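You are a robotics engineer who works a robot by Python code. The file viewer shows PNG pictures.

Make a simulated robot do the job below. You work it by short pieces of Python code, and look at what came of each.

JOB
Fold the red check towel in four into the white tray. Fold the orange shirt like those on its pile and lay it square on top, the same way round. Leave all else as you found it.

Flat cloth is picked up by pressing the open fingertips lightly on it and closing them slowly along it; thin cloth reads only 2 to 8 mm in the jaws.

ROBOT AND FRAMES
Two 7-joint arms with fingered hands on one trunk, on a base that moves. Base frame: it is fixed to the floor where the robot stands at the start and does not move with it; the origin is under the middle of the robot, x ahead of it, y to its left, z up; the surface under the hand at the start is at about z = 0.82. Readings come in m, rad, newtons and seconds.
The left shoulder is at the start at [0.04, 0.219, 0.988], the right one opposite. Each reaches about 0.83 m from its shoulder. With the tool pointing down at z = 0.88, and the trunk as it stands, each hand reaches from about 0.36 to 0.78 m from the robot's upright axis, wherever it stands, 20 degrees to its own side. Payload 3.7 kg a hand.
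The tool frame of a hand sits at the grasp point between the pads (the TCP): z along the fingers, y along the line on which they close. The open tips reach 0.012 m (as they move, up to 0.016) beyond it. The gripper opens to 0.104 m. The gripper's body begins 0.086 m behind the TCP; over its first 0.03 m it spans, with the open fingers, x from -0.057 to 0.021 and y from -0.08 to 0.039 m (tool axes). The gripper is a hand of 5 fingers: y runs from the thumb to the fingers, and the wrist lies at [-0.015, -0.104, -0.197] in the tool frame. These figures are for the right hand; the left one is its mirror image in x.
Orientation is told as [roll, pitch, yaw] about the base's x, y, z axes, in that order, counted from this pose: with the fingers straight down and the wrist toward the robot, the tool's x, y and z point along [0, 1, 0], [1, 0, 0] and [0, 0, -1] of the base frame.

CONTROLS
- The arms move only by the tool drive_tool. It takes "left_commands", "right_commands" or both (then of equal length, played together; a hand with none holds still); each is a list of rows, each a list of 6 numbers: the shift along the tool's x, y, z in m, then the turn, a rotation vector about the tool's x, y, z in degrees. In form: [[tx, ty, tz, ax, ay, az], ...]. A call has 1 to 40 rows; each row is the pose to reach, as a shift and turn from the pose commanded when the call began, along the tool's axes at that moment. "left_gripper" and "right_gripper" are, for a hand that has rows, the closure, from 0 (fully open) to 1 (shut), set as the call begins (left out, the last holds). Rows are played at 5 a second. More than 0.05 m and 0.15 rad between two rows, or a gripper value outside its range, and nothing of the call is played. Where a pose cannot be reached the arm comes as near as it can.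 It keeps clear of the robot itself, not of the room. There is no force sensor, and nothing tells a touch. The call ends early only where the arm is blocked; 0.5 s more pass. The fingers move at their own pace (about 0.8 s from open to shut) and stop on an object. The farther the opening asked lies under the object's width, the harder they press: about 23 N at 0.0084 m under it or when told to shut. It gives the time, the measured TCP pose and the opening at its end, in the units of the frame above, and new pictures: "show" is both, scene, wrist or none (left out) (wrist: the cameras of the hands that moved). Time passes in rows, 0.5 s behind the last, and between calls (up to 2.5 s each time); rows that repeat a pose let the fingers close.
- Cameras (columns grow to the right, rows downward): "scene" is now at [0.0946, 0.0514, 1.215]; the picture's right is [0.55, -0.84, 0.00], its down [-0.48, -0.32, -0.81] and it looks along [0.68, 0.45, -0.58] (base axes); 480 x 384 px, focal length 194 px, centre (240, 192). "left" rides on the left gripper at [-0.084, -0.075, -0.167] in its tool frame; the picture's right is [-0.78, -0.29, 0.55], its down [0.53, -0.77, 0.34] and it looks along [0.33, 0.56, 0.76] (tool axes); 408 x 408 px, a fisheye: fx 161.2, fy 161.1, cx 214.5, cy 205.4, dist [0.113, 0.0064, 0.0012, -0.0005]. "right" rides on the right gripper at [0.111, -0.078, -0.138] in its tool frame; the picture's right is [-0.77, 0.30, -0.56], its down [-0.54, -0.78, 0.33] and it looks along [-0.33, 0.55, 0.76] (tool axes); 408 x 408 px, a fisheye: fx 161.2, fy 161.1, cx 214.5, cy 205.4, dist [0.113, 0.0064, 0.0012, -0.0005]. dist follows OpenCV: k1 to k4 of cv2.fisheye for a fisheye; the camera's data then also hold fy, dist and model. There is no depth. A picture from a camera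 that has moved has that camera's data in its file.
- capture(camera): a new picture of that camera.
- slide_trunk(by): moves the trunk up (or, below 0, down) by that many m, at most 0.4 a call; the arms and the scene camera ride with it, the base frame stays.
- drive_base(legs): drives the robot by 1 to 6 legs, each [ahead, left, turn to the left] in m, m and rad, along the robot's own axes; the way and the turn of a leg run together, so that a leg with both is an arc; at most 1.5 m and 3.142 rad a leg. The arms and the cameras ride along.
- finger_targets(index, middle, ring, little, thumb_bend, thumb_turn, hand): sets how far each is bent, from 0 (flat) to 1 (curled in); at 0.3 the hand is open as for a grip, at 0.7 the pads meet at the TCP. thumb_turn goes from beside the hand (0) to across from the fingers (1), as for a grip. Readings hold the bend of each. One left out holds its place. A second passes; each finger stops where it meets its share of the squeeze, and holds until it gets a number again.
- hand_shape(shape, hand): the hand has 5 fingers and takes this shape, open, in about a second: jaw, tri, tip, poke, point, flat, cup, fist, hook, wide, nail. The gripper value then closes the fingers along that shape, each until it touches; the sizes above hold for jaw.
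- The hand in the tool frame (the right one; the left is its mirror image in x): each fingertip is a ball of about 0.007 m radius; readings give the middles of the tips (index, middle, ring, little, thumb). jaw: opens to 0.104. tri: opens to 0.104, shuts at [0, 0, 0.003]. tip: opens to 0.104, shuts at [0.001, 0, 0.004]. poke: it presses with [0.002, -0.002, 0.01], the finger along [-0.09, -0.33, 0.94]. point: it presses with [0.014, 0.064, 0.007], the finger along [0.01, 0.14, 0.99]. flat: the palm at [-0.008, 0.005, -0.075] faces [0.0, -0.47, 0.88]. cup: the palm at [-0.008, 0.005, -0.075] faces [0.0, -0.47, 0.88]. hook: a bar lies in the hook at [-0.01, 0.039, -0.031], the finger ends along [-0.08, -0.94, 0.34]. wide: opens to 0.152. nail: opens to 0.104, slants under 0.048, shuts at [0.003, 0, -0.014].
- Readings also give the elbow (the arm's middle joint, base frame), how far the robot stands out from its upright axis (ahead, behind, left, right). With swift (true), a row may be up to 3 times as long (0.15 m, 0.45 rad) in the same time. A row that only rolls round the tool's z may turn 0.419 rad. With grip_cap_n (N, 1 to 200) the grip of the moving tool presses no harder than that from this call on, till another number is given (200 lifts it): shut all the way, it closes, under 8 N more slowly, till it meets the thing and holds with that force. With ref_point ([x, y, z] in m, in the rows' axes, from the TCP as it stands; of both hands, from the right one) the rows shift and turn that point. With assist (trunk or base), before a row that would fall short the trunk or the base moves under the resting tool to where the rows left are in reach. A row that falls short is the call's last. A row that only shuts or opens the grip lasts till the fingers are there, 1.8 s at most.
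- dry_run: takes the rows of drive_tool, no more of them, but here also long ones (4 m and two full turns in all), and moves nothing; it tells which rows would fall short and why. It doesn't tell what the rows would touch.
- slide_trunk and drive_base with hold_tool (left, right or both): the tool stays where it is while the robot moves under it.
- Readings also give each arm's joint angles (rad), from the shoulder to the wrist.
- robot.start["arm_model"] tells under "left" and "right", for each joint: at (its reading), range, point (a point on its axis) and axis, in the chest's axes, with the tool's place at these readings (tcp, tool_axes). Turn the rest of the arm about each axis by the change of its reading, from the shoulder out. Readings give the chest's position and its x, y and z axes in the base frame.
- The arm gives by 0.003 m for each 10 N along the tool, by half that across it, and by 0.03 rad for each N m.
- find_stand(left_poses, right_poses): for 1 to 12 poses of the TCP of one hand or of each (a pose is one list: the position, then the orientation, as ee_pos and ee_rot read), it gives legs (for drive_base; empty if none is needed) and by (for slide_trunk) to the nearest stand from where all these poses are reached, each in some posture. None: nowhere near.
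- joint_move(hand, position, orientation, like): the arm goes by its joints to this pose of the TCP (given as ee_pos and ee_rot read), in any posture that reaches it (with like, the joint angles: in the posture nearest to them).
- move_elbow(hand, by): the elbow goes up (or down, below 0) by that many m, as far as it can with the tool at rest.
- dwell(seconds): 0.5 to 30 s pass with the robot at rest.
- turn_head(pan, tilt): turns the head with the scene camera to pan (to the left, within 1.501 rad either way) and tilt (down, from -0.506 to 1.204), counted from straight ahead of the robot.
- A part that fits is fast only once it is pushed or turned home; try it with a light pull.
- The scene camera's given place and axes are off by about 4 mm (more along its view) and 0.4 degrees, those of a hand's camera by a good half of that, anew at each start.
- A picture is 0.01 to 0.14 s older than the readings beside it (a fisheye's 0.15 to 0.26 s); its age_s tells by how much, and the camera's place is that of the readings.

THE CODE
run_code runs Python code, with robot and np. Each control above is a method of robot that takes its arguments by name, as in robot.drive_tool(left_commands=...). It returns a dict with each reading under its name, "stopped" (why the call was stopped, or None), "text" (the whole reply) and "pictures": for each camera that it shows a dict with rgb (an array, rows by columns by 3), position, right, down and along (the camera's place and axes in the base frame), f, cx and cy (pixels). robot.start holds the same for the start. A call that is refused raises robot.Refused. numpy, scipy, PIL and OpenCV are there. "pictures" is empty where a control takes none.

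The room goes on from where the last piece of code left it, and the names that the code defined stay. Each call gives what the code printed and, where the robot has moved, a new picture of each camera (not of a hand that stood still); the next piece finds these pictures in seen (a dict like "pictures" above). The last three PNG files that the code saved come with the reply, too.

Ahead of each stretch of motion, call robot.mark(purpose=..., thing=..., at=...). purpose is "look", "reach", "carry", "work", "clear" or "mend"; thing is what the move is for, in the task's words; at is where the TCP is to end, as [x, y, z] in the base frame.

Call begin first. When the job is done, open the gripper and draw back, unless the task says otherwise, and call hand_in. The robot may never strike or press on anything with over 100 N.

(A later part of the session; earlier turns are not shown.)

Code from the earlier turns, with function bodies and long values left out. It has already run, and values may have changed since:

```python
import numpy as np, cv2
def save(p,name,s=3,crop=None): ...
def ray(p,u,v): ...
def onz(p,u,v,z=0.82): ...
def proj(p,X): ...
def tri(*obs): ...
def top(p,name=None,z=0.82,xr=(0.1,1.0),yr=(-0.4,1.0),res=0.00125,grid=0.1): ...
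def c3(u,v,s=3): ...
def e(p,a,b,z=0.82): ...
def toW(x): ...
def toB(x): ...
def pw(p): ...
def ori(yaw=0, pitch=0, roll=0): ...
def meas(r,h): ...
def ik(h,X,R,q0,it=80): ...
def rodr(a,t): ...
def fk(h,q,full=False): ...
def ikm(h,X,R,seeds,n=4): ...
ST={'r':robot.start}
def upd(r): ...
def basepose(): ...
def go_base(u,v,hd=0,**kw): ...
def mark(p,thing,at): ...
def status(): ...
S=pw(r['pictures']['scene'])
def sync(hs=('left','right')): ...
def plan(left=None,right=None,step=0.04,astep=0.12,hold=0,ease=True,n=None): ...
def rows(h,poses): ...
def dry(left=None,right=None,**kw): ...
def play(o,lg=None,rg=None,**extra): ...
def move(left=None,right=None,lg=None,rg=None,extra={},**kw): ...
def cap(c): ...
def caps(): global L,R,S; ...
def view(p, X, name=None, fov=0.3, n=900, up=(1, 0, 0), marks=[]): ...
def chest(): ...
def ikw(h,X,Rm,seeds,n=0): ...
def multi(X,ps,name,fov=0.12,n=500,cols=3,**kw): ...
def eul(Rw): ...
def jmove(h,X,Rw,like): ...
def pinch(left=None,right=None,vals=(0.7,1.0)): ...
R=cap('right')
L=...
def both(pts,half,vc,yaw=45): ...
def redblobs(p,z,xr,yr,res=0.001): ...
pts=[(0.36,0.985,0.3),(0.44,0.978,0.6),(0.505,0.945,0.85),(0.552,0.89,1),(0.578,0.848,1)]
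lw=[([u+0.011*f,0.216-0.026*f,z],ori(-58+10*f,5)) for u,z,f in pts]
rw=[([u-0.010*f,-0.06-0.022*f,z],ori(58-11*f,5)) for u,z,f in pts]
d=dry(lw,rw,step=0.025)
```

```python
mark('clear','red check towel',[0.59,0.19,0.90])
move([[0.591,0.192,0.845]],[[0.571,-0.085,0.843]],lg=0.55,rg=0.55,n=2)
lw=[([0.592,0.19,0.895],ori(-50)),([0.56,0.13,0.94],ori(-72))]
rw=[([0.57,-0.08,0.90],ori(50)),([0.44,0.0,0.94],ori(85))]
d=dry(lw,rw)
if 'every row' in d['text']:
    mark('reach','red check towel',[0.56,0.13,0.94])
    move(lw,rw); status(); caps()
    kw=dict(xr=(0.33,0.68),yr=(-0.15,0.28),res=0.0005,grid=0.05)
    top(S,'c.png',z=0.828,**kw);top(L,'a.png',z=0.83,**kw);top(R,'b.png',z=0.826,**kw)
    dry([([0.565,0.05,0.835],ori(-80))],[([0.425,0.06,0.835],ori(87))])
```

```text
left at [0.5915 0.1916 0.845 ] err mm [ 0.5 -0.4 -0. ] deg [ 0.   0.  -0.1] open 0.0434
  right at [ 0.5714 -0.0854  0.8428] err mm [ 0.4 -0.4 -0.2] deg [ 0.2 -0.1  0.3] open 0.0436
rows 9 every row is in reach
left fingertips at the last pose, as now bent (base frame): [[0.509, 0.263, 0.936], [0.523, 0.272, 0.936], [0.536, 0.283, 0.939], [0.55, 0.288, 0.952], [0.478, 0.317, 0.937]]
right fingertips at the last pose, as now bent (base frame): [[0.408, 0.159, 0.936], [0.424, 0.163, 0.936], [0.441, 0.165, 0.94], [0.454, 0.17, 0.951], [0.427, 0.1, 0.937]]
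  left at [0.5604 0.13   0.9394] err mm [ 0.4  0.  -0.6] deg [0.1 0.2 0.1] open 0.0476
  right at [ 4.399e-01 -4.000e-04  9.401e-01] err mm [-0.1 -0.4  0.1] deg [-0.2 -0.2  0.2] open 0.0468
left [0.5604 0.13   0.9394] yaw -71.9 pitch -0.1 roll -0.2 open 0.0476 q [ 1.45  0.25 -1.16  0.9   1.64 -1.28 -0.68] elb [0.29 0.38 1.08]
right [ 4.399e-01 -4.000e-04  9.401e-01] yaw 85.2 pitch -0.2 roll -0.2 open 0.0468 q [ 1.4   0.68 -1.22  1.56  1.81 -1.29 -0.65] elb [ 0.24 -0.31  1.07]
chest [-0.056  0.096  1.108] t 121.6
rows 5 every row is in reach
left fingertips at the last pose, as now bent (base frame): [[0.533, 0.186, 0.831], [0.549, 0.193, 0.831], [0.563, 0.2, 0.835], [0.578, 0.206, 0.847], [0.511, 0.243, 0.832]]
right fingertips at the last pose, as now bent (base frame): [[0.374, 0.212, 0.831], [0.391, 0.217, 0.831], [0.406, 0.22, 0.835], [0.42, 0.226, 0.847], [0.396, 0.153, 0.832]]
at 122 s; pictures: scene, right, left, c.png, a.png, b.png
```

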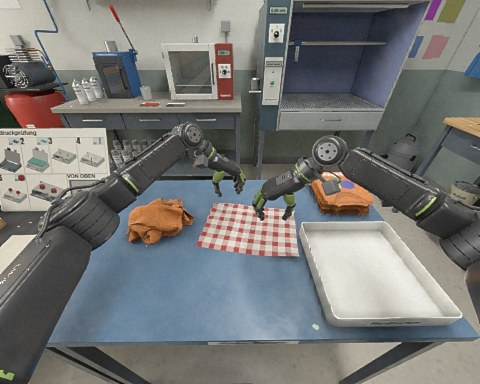

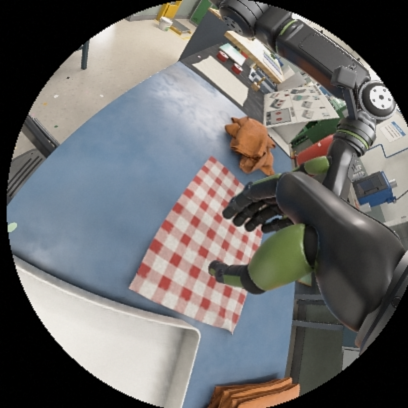

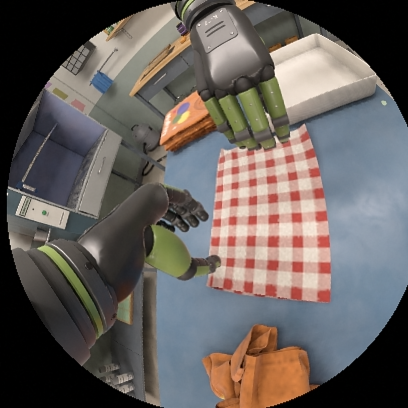

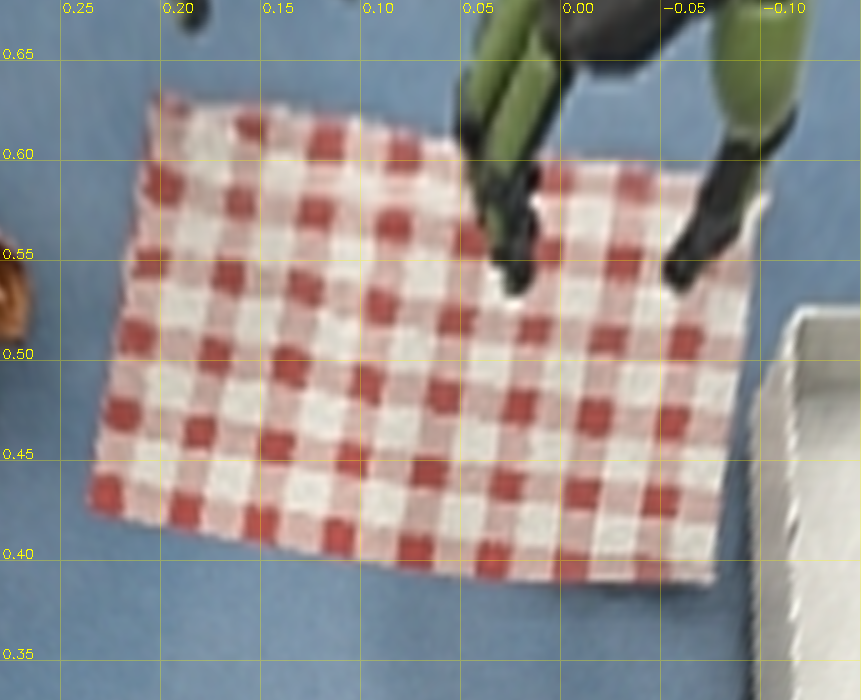

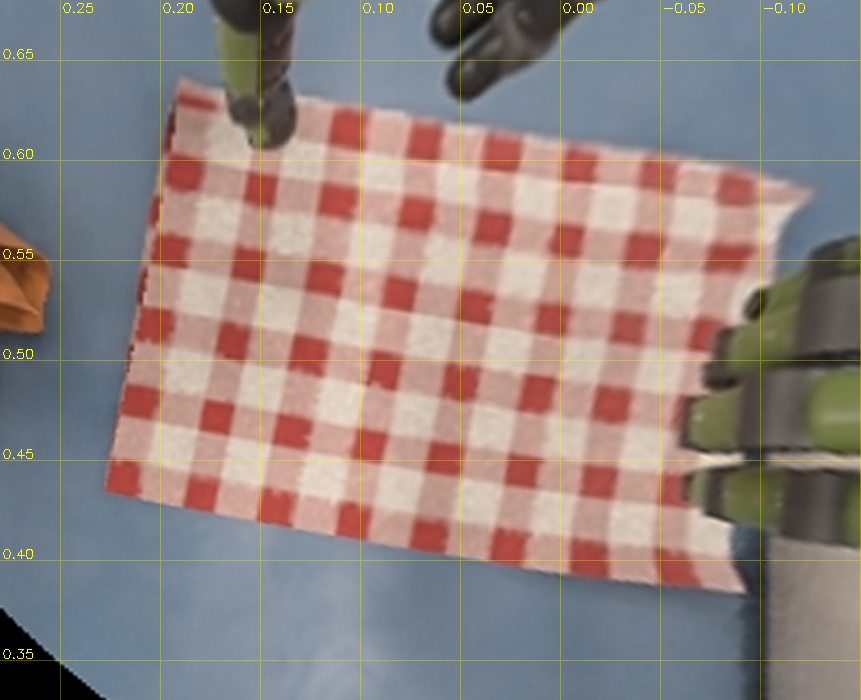

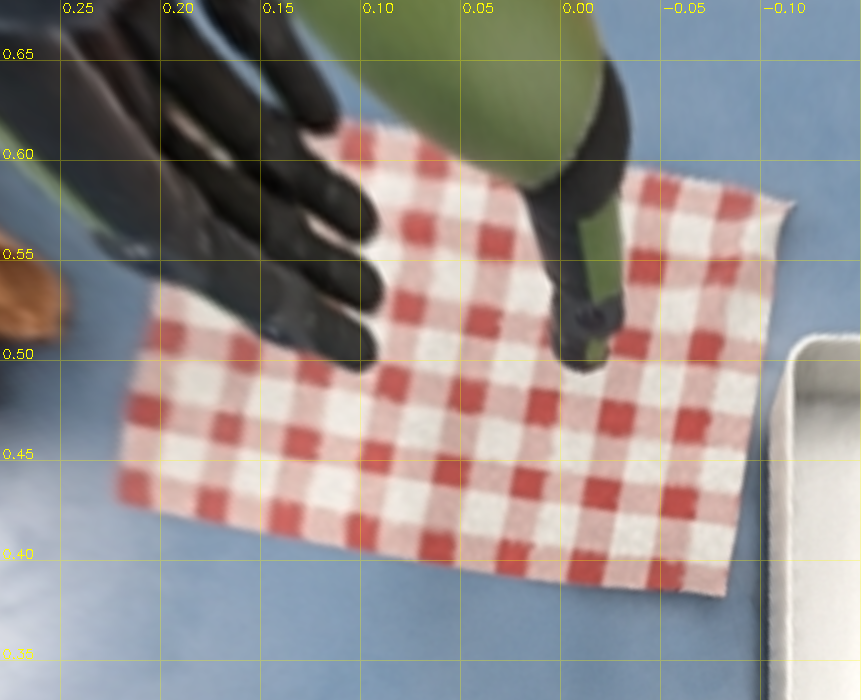

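```python
mark('reach','red check towel',[0.588,0.041,0.835])
go_base(-0.012,0.07,0); sync(); status()
GL=np.array([0.588,0.041]); GR=np.array([0.429,0.066])
lw=[([*GL,0.875],ori(-92)),([*GL,0.8355],ori(-95))]; rw=[([*GR,0.875],ori(82)),([*GR,0.832],ori(81))]
d=dry(lw,rw,step=0.02)
caps()
kw=dict(xr=(0.33,0.68),yr=(-0.15,0.28),res=0.0005,grid=0.05)
top(L,'a.png',z=0.83,**kw);top(R,'b.png',z=0.826,**kw);
```

```text
base [-0.015  0.067  0.004]
left [0.6088 0.0984 0.9396] yaw -72.0 pitch -0.1 roll -0.2 open 0.0476 q [ 1.46  0.25 -1.16  0.9   1.64 -1.28 -0.68] elb [0.34 0.35 1.08]
right [ 0.4877 -0.0311  0.9394] yaw 84.9 pitch -0.0 roll 0.3 open 0.0468 q [ 1.4   0.68 -1.22  1.56  1.82 -1.29 -0.65] elb [ 0.29 -0.33  1.07]
chest [-0.008  0.067  1.108] t 123.2
rows 11 every row is in reach
left fingertips at the last pose, as now bent (base frame): [[0.549, 0.184, 0.832], [0.566, 0.186, 0.832], [0.581, 0.19, 0.836], [0.597, 0.191, 0.848], [0.542, 0.244, 0.833]]
right fingertips at the last pose, as now bent (base frame): [[0.379, 0.221, 0.828], [0.396, 0.224, 0.828], [0.411, 0.226, 0.832], [0.426, 0.23, 0.844], [0.394, 0.16, 0.829]]
at 123 s; pictures: scene, right, left, a.png, b.png
```

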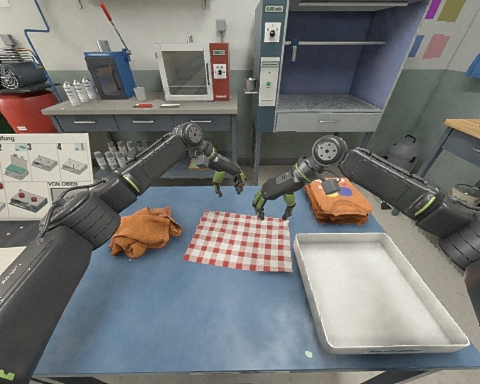

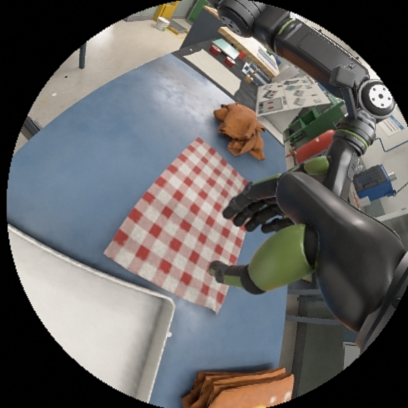

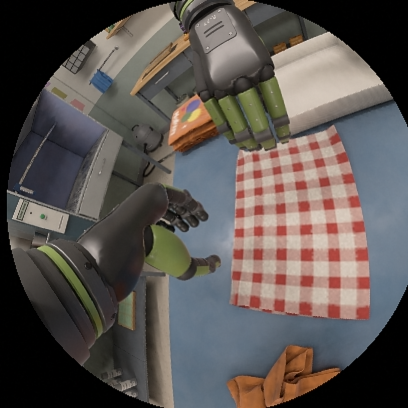

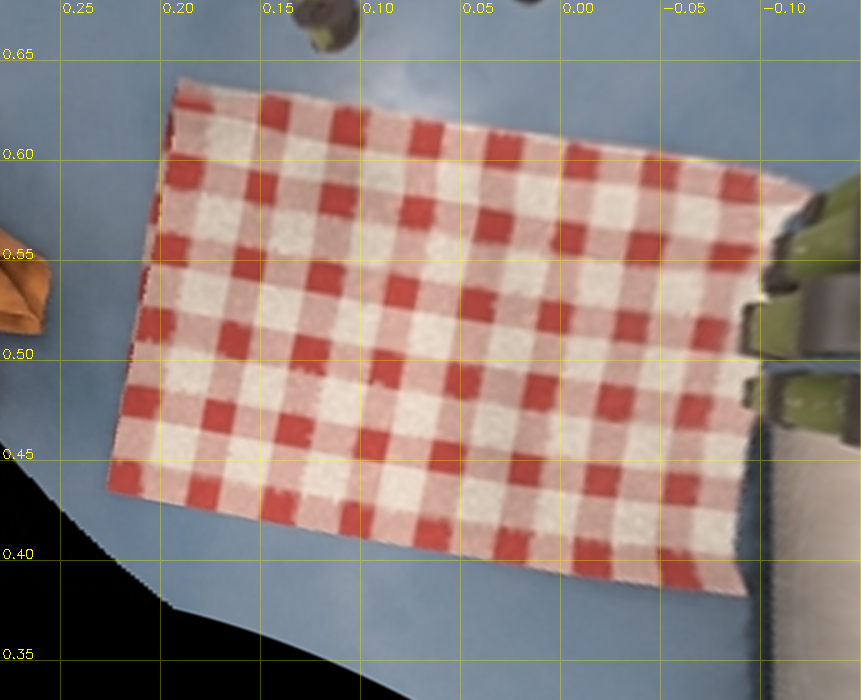

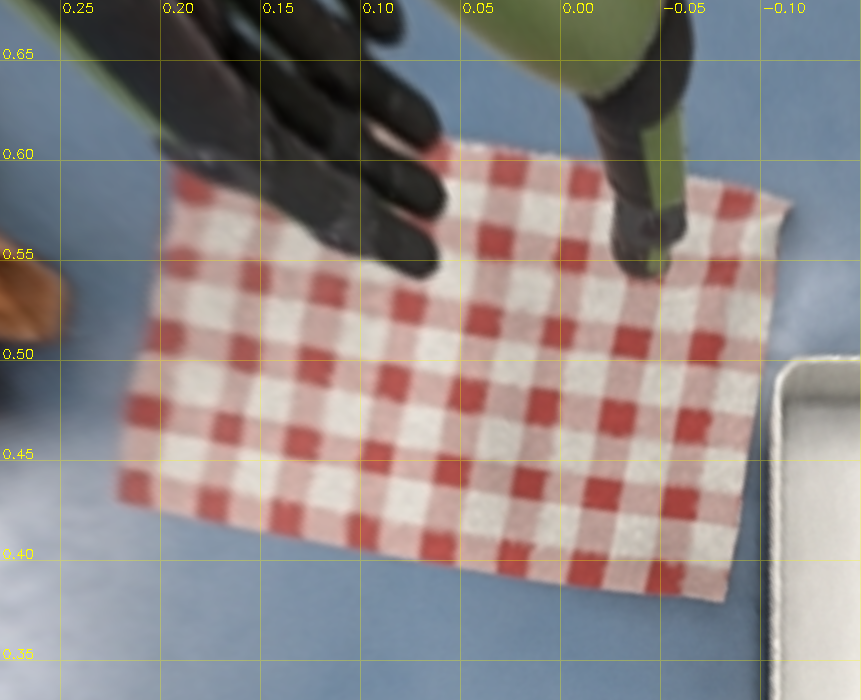

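```python
move(lw,rw,lg=0.6,rg=0.6,step=0.022)
caps()
view(L,[*GL,0.83],'a.png',fov=0.2,up=(0,0,1),n=700,marks=[[*GL,0.83]]);view(R,[*GR,0.83],'b.png',fov=0.2,up=(0,0,1),n=700,marks=[[*GR,0.826]]);
```

```text
left at [0.5874 0.0405 0.8366] err mm [-0.6 -0.5  1.1] deg [-0.2 -0.1  0. ] open 0.0426
  right at [0.4279 0.0665 0.8321] err mm [-1.1  0.5  0.1] deg [0.1 0.2 0. ] open 0.0418
at 126 s; pictures: scene, right, left, a.png, b.png
```

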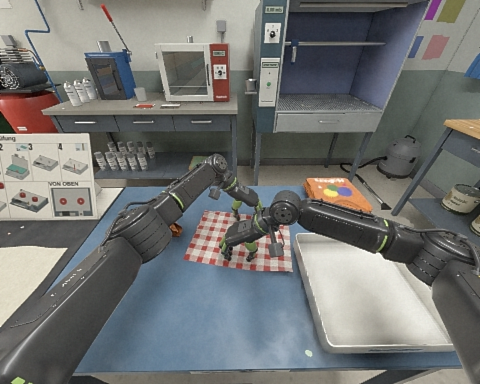

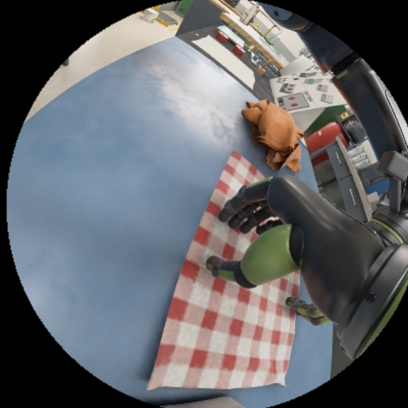

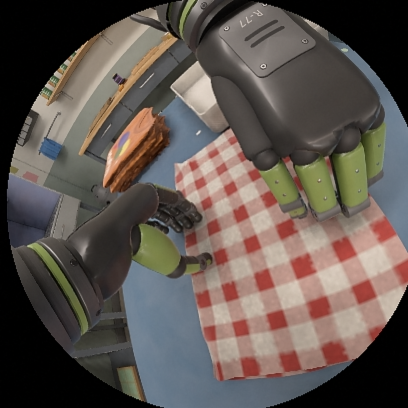

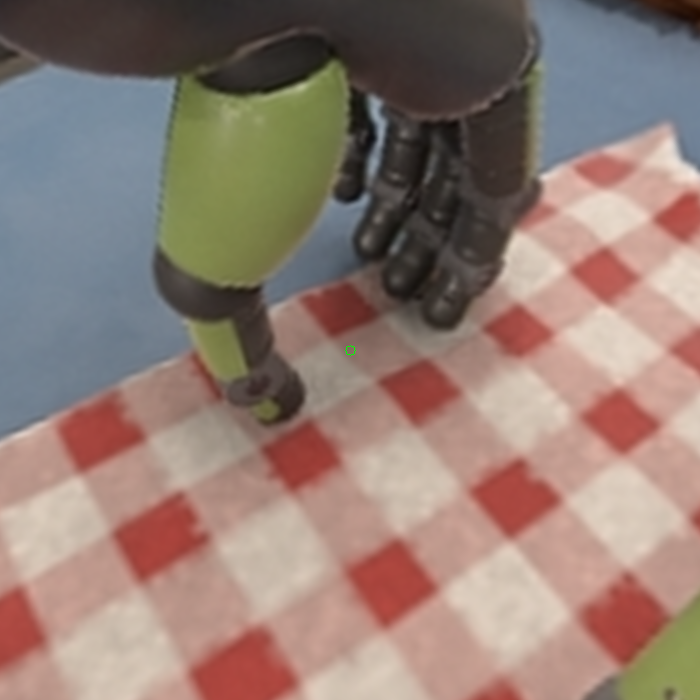

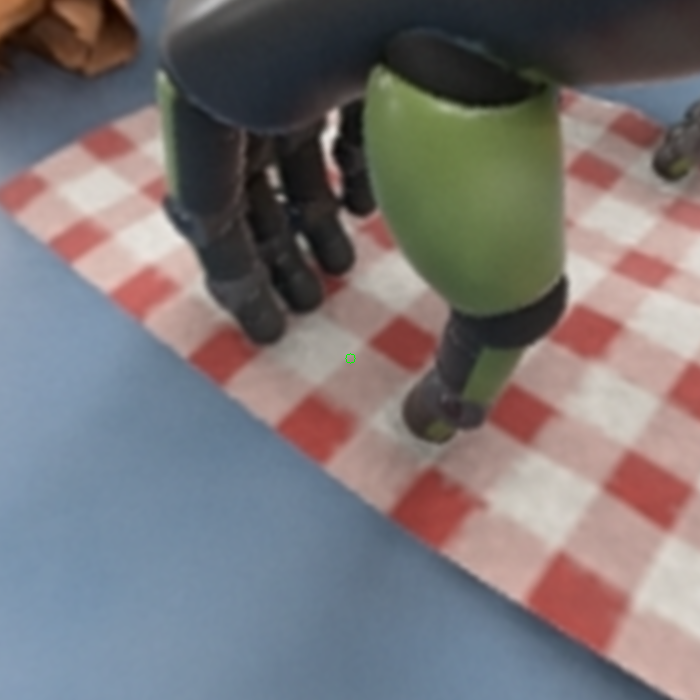

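```python
mark('work','red check towel',[*GL,0.91])
move([[*GL,0.833]],[[*GR,0.828]],n=1)
pinch([*GL,0.833],[*GR,0.828],vals=(0.8,1.0))
move([[*GL,0.86],[GL[0]+0.001,GL[1],0.915]],[[*GR,0.856],[GR[0]-0.001,GR[1],0.911]],step=0.018)
print(ST['r']['left_fingertips'],ST['r']['right_fingertips'])
caps()
view(L,[*GL,0.87],'a.png',fov=0.3,up=(0,0,1),n=700);view(R,[*GR,0.87],'b.png',fov=0.3,up=(0,0,1),n=700);view(S,[0.5,0.05,0.87],'c.png',fov=0.4,up=(0,0,1),n=700);
```

```text
left at [0.5885 0.0406 0.8365] err mm [ 0.5 -0.4  3.5] deg [-0.3 -0.3  0. ] open 0.0428
  right at [0.4288 0.0671 0.8298] err mm [-0.2  1.1  1.8] deg [0.1 0.1 0. ] open 0.042
  left at [0.5879 0.0407 0.8346] err mm [-0.1 -0.3  1.6] deg [-0.2 -0.1  0. ] open 0.0216
  right at [0.429  0.0666 0.8287] err mm [0.  0.6 0.7] deg [0.1 0.1 0. ] open 0.0224
  left at [0.5876 0.0409 0.8358] err mm [-0.4 -0.1  2.8] deg [-0.2 -0.1  0. ] open 0.0124
  right at [0.4286 0.0667 0.8289] err mm [-0.4  0.7  0.9] deg [0.1 0.1 0. ] open 0.0132
  left at [0.5887 0.0416 0.9152] err mm [-0.3  0.6  0.2] deg [-0.1  0.   0. ] open 0.006
  right at [0.4281 0.0667 0.911 ] err mm [ 0.1  0.7 -0. ] deg [0.1 0.2 0. ] open 0.006
[[-0.0048, 0.0138, 0.0038], [0.0112, 0.0079, 0.0045], [0.0267, 0.0053, 0.0012], [0.0427, 0.0067, -0.012], [-0.001, -0.0005, -0.0011]] [[0.0069, 0.0097, 0.0039], [-0.0112, 0.0107, 0.0041], [-0.029, 0.0071, 0.001], [-0.0432, 0.0066, -0.0119], [-0.0011, -0.0036, -0.0003]]
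at 130 s; pictures: scene, right, left, a.png, b.png, c.png
```

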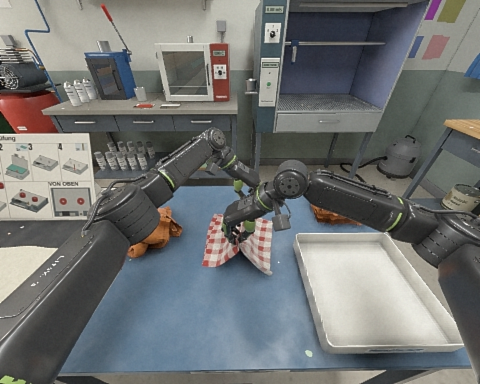

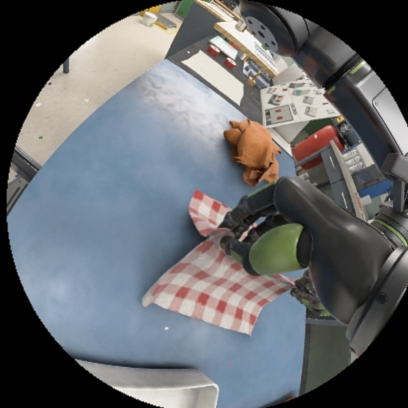

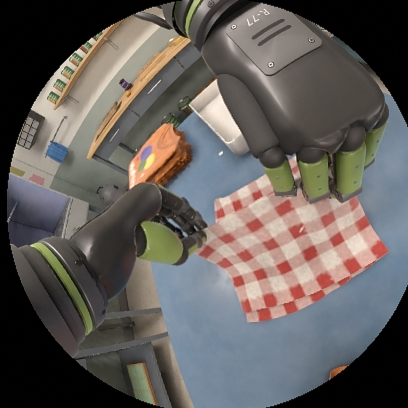

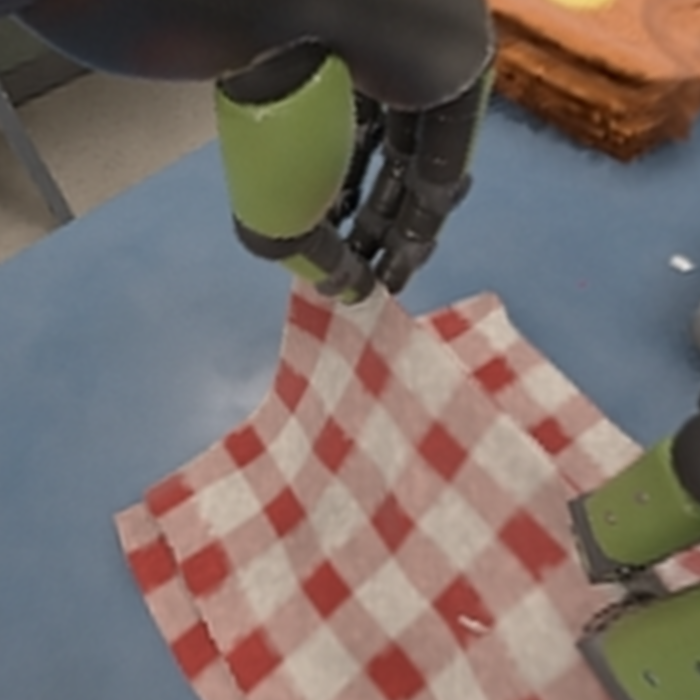

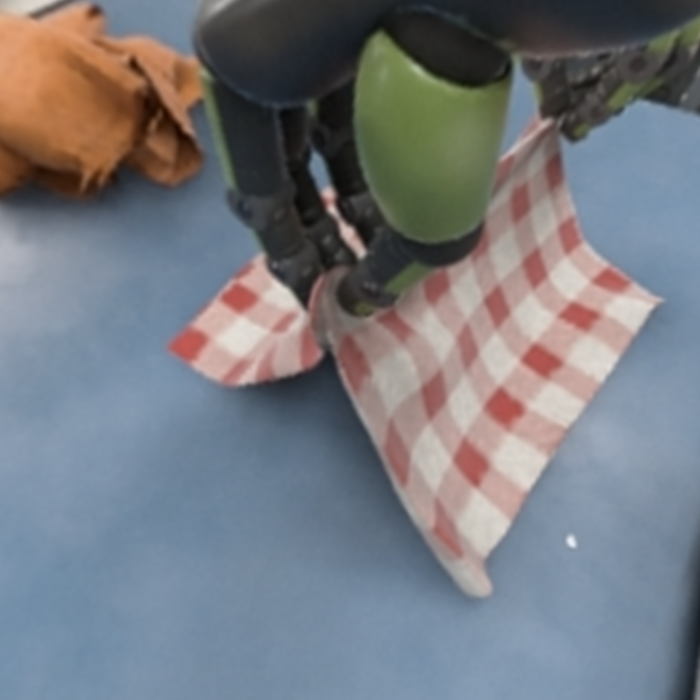

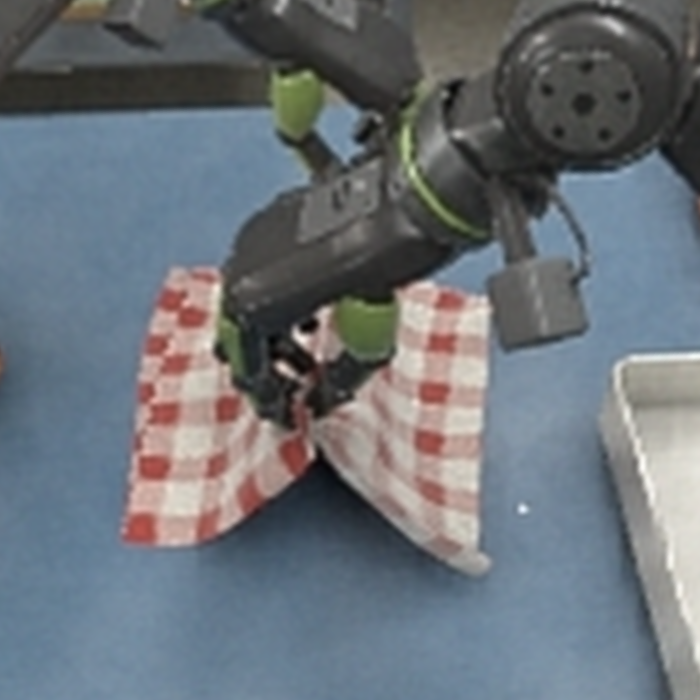

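```python
lw=[([0.585,0.043,0.98],ori(-93)),([0.545,0.03,1.065],ori(-88))]; rw=[([0.424,0.062,0.976],ori(83)),([0.381,0.03,1.061],ori(88))]
d=dry(lw,rw,step=0.025)
if 'every row' in d['text']:
    mark('carry','red check towel',[0.545,0.03,1.065])
    move(lw,rw,step=0.025); status()
    caps()
    view(L,[0.48,0.03,0.97],'a.png',fov=0.35,up=(0,0,1),n=700);view(R,[0.45,0.03,0.97],'b.png',fov=0.35,up=(0,0,1),n=700);view(S,[0.46,0.03,0.97],'c.png',fov=0.35,up=(0,0,1),n=700);
```

```text
rows 9 every row is in reach
left fingertips at the last pose, as now bent (base frame): [[0.51, 0.176, 1.062], [0.523, 0.187, 1.062], [0.537, 0.195, 1.065], [0.553, 0.199, 1.078], [0.509, 0.191, 1.067]]
right fingertips at the last pose, as now bent (base frame): [[0.344, 0.151, 1.057], [0.361, 0.156, 1.057], [0.379, 0.157, 1.06], [0.393, 0.161, 1.073], [0.355, 0.14, 1.061]]
  left at [0.5437 0.0296 1.0657] err mm [-1.3 -0.4  0.7] deg [ 0.1  0.1 -0.4] open 0.006
  right at [0.3809 0.0305 1.0614] err mm [-0.1  0.5  0.4] deg [-0.2 -0.3  0. ] open 0.006
left [0.5437 0.0296 1.0657] yaw -88.4 pitch -0.1 roll -0.1 open 0.006 q [ 1.7   0.12 -1.19  0.89  1.86 -1.48 -0.72] elb [0.34 0.31 1.16]
right [0.3809 0.0305 1.0614] yaw 88.0 pitch -0.2 roll -0.3 open 0.006 q [ 1.62  0.62 -1.11  1.86  1.9  -1.4  -0.22] elb [ 0.3  -0.32  1.13]
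chest [-0.009  0.068  1.108] t 132.1
at 132 s; pictures: scene, right, left, a.png, b.png, c.png
```

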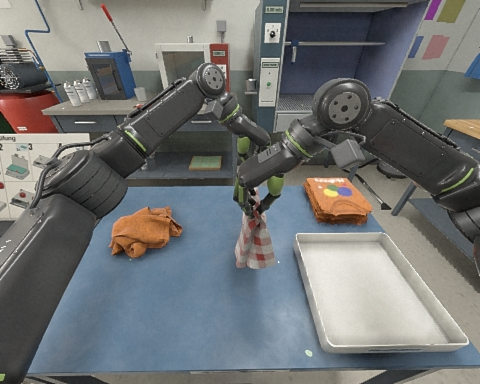

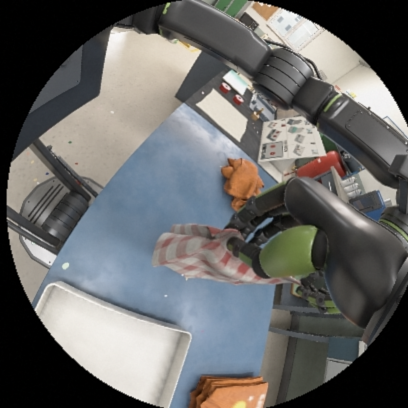

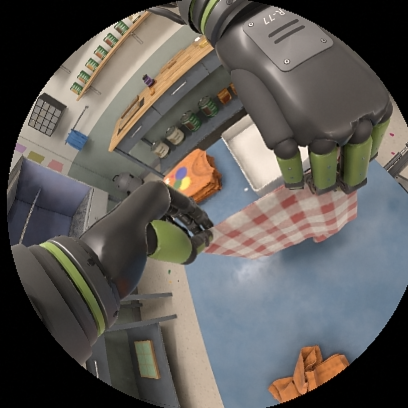

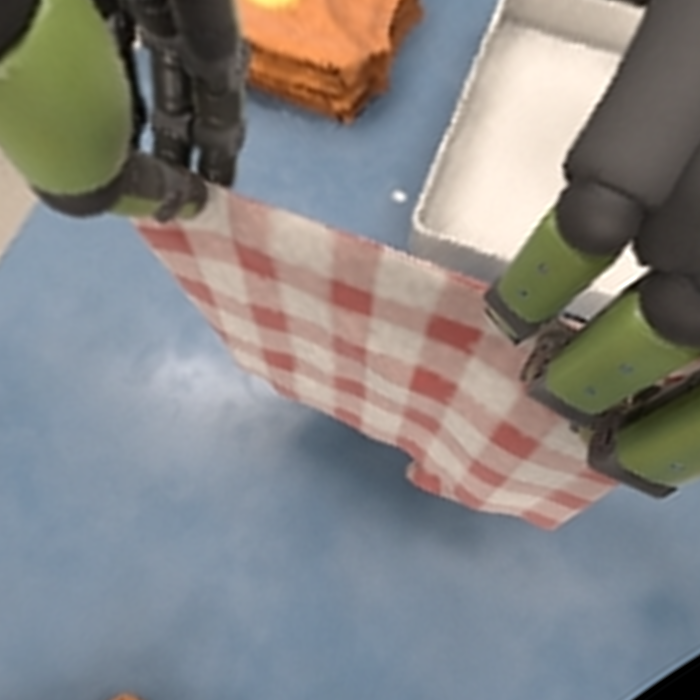

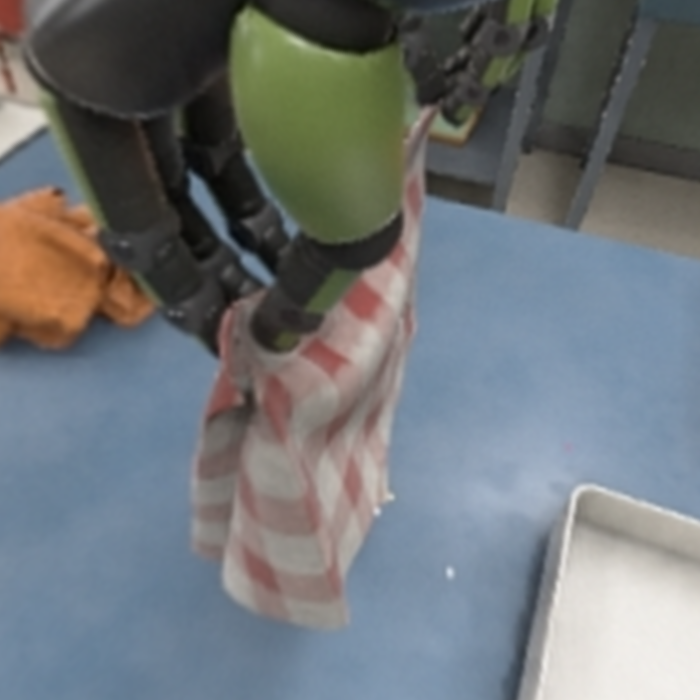

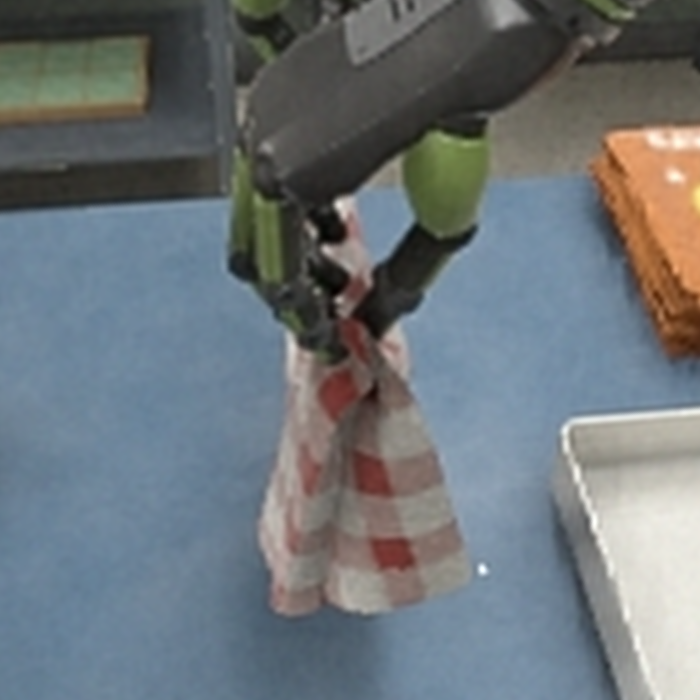

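```python
va=view(L,[0.48,0.045,0.92],'a.png',fov=0.3,up=(0,-1,0),n=900)
vb=view(R,[0.46,0.02,0.92],'b.png',fov=0.25,up=(0,0,1),n=900)
top(S,'c.png',z=0.875,xr=(0.15,0.55),yr=(-0.42,-0.05),res=0.0005,grid=0.05);
```

```text
at 132 s; pictures: a.png, b.png, c.png
```

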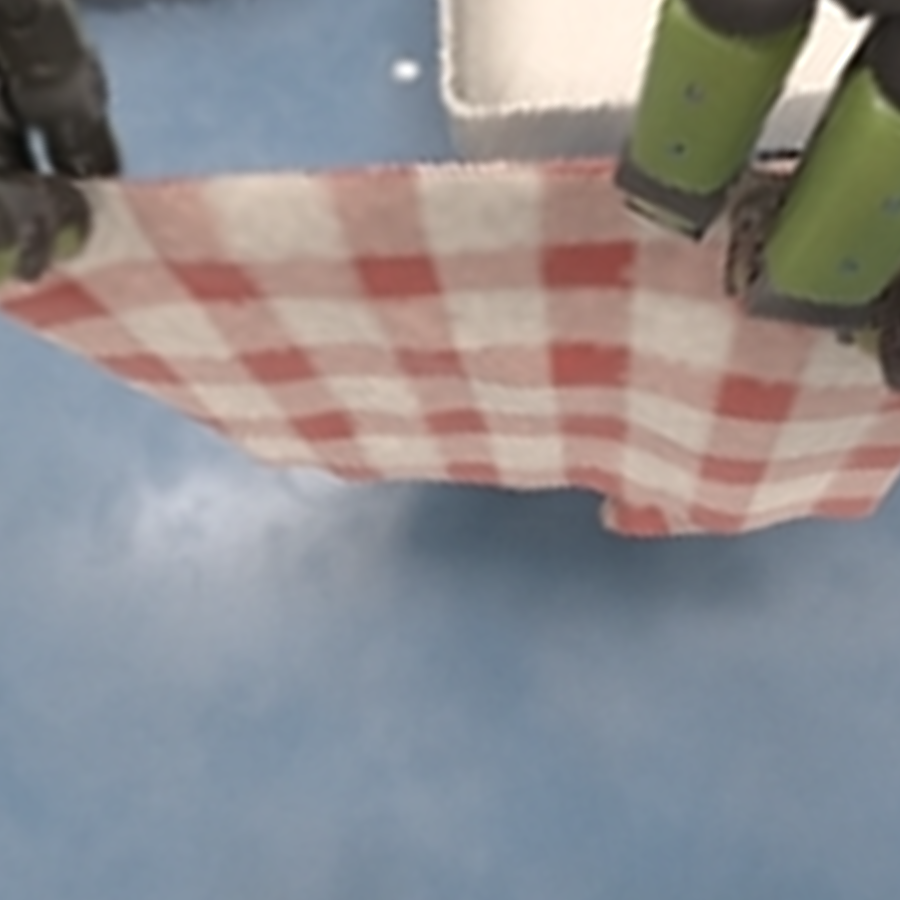

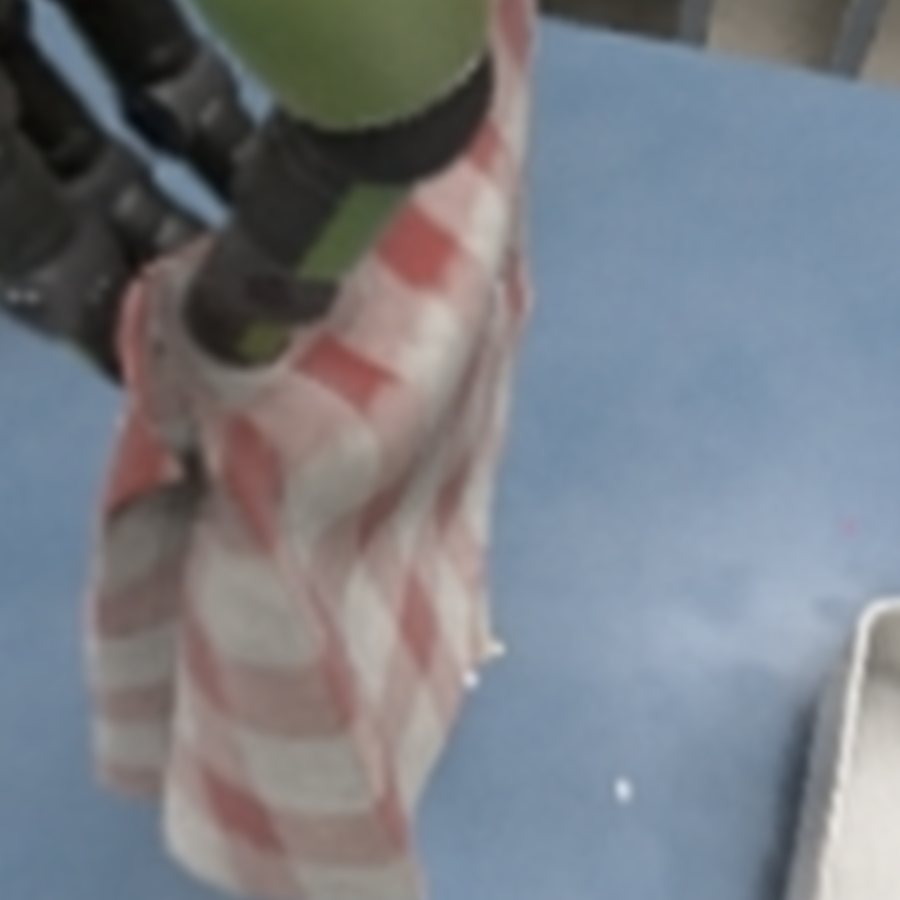

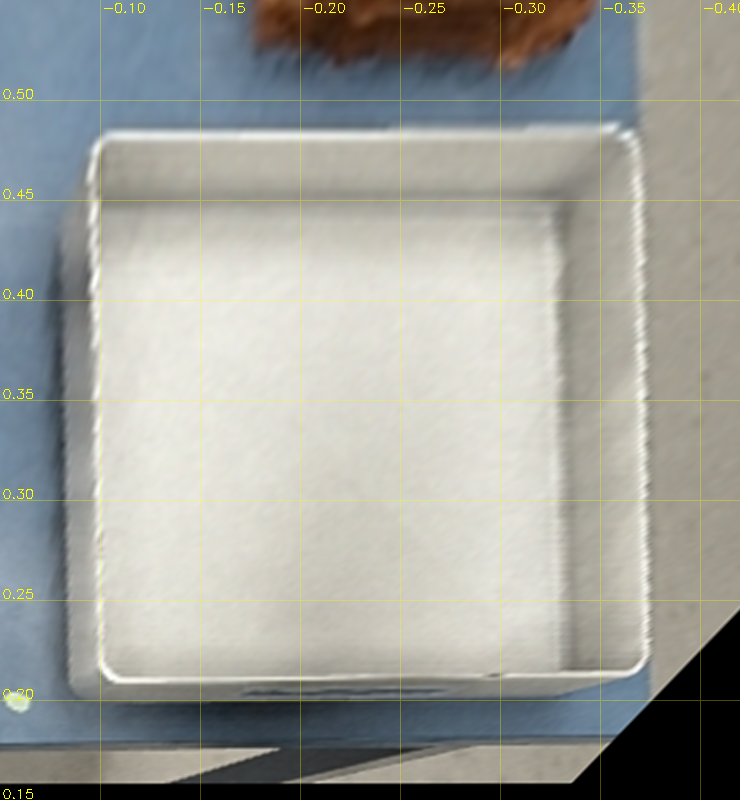

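```python
lw=[([0.535,0.0,1.10],ori(-85,42))]; rw=[([0.371,0.0,1.096],ori(88,25))]
d=dry(lw,rw,step=0.025)
if 'every row' in d['text']:
    mark('look','red check towel',[0.535,0.0,1.10])
    move(lw,rw,step=0.025)
    caps()
    view(L,[0.46,0.0,0.98],'a.png',fov=0.35,up=(0,0,1),n=800);view(R,[0.45,0.0,0.98],'b.png',fov=0.35,up=(0,0,1),n=800);view(S,[0.45,0.0,0.98],'c.png',fov=0.35,up=(0,0,1),n=700);
```

```text
rows 8 every row is in reach
left fingertips at the last pose, as now bent (base frame): [[0.51, 0.146, 1.106], [0.523, 0.156, 1.103], [0.536, 0.166, 1.103], [0.548, 0.179, 1.114], [0.508, 0.16, 1.101]]
right fingertips at the last pose, as now bent (base frame): [[0.343, 0.12, 1.096], [0.361, 0.126, 1.097], [0.378, 0.125, 1.098], [0.394, 0.124, 1.11], [0.355, 0.109, 1.095]]
  left at [ 5.3230e-01 -1.0000e-04  1.1012e+00] err mm [-2.7 -0.1  1.2] deg [ 0.1  0.2 -0.3] open 0.006
  right at [ 0.3707 -0.      1.0971] err mm [-0.3 -0.   1.1] deg [-0.1 -0.1 -0. ] open 0.0058
at 135 s; pictures: scene, right, left, a.png, b.png, c.png
```

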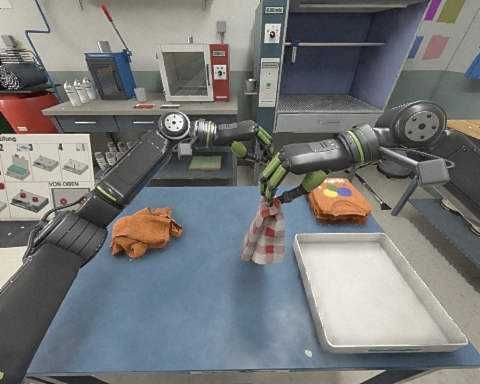

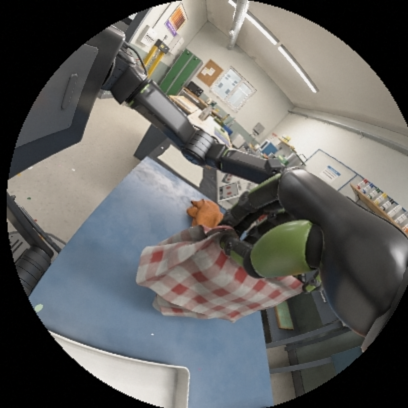

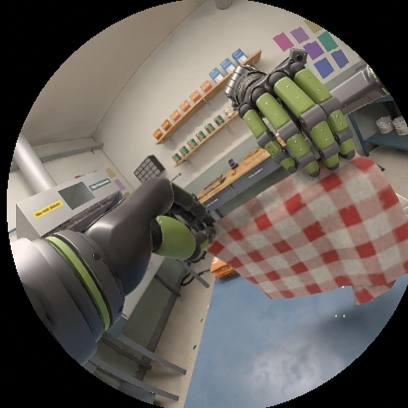

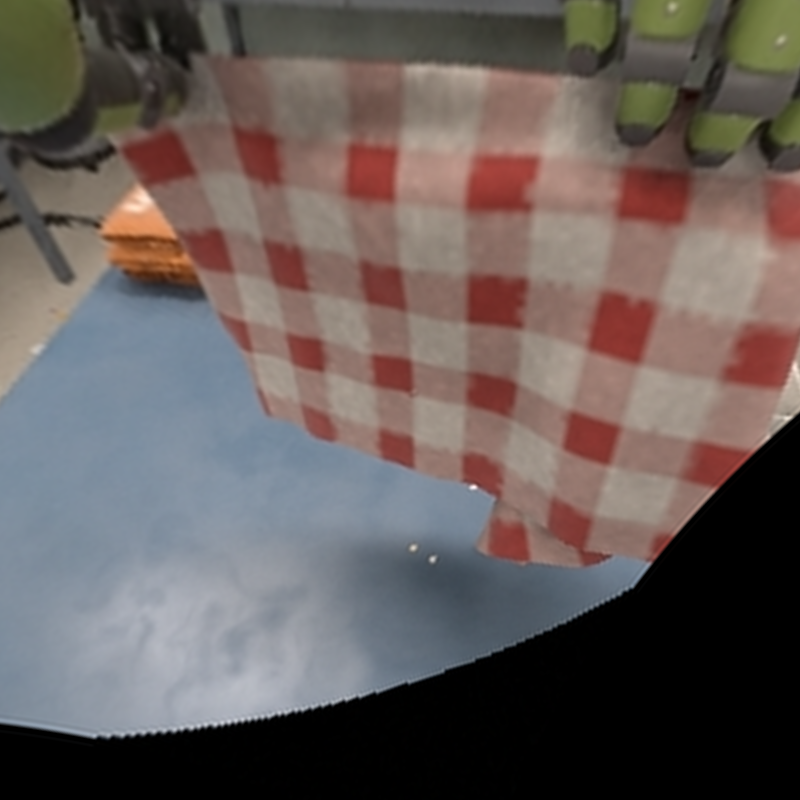

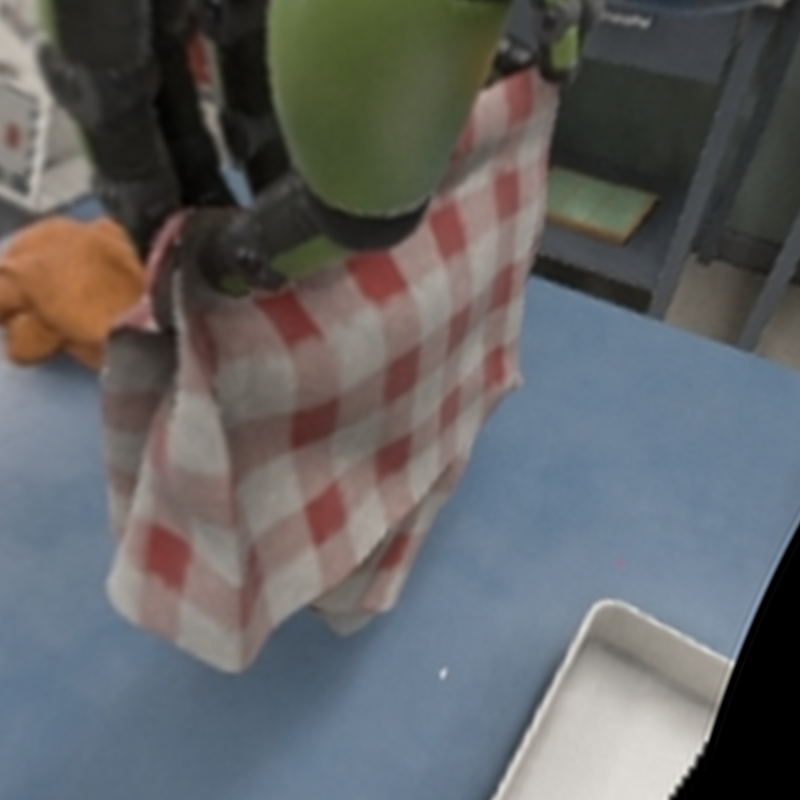

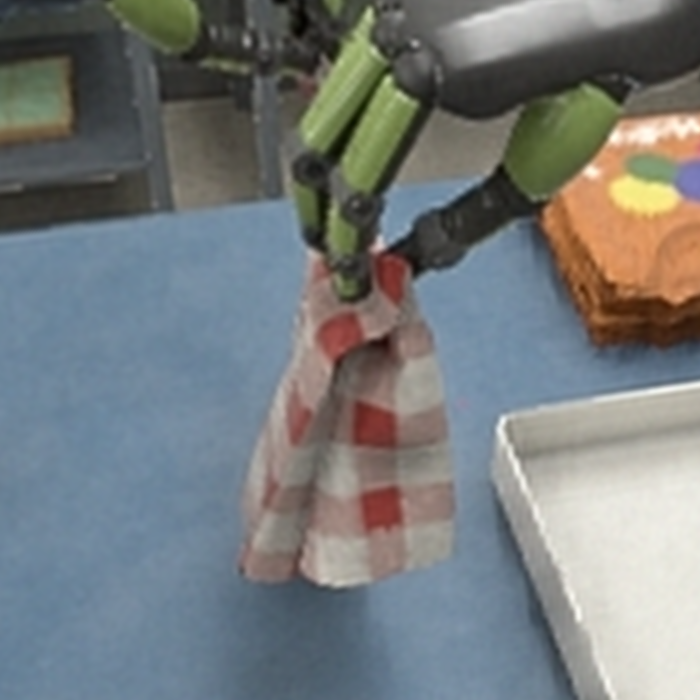

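```python
lw=[([0.545,0.07,1.07],ori(-88,10)),([0.55,0.075,0.98],ori(-88,0)),([0.555,0.075,0.91],ori(-88,0))]
rw=[([0.384,0.07,1.066],ori(88,8)),([0.39,0.075,0.976],ori(88,0)),([0.395,0.075,0.906],ori(88,0))]
d=dry(lw,rw,step=0.02)
if 'every row' in d['text']:
    mark('mend','red check towel',[0.555,0.075,0.91])
    move(lw,rw,step=0.02)
    caps()
    view(L,[0.5,0.075,0.86],'a.png',fov=0.35,up=(0,0,1),n=800);view(R,[0.47,0.075,0.86],'b.png',fov=0.35,up=(0,0,1),n=800);view(S,[0.47,0.075,0.86],'c.png',fov=0.4,up=(0,0,1),n=700);
```

```text
rows 15 every row is in reach
left fingertips at the last pose, as now bent (base frame): [[0.506, 0.223, 0.907], [0.52, 0.233, 0.907], [0.534, 0.241, 0.91], [0.55, 0.245, 0.923], [0.506, 0.237, 0.912]]
right fingertips at the last pose, as now bent (base frame): [[0.345, 0.198, 0.902], [0.362, 0.203, 0.902], [0.379, 0.204, 0.905], [0.394, 0.208, 0.918], [0.356, 0.187, 0.906]]
  left at [0.5546 0.0756 0.9103] err mm [-0.4  0.6  0.3] deg [-0.1  0.1 -0.1] open 0.0056
  right at [0.3943 0.0756 0.9055] err mm [-0.7  0.6 -0.5] deg [-0.2  0.   0.2] open 0.0058
at 140 s; pictures: scene, right, left, a.png, b.png, c.png
```

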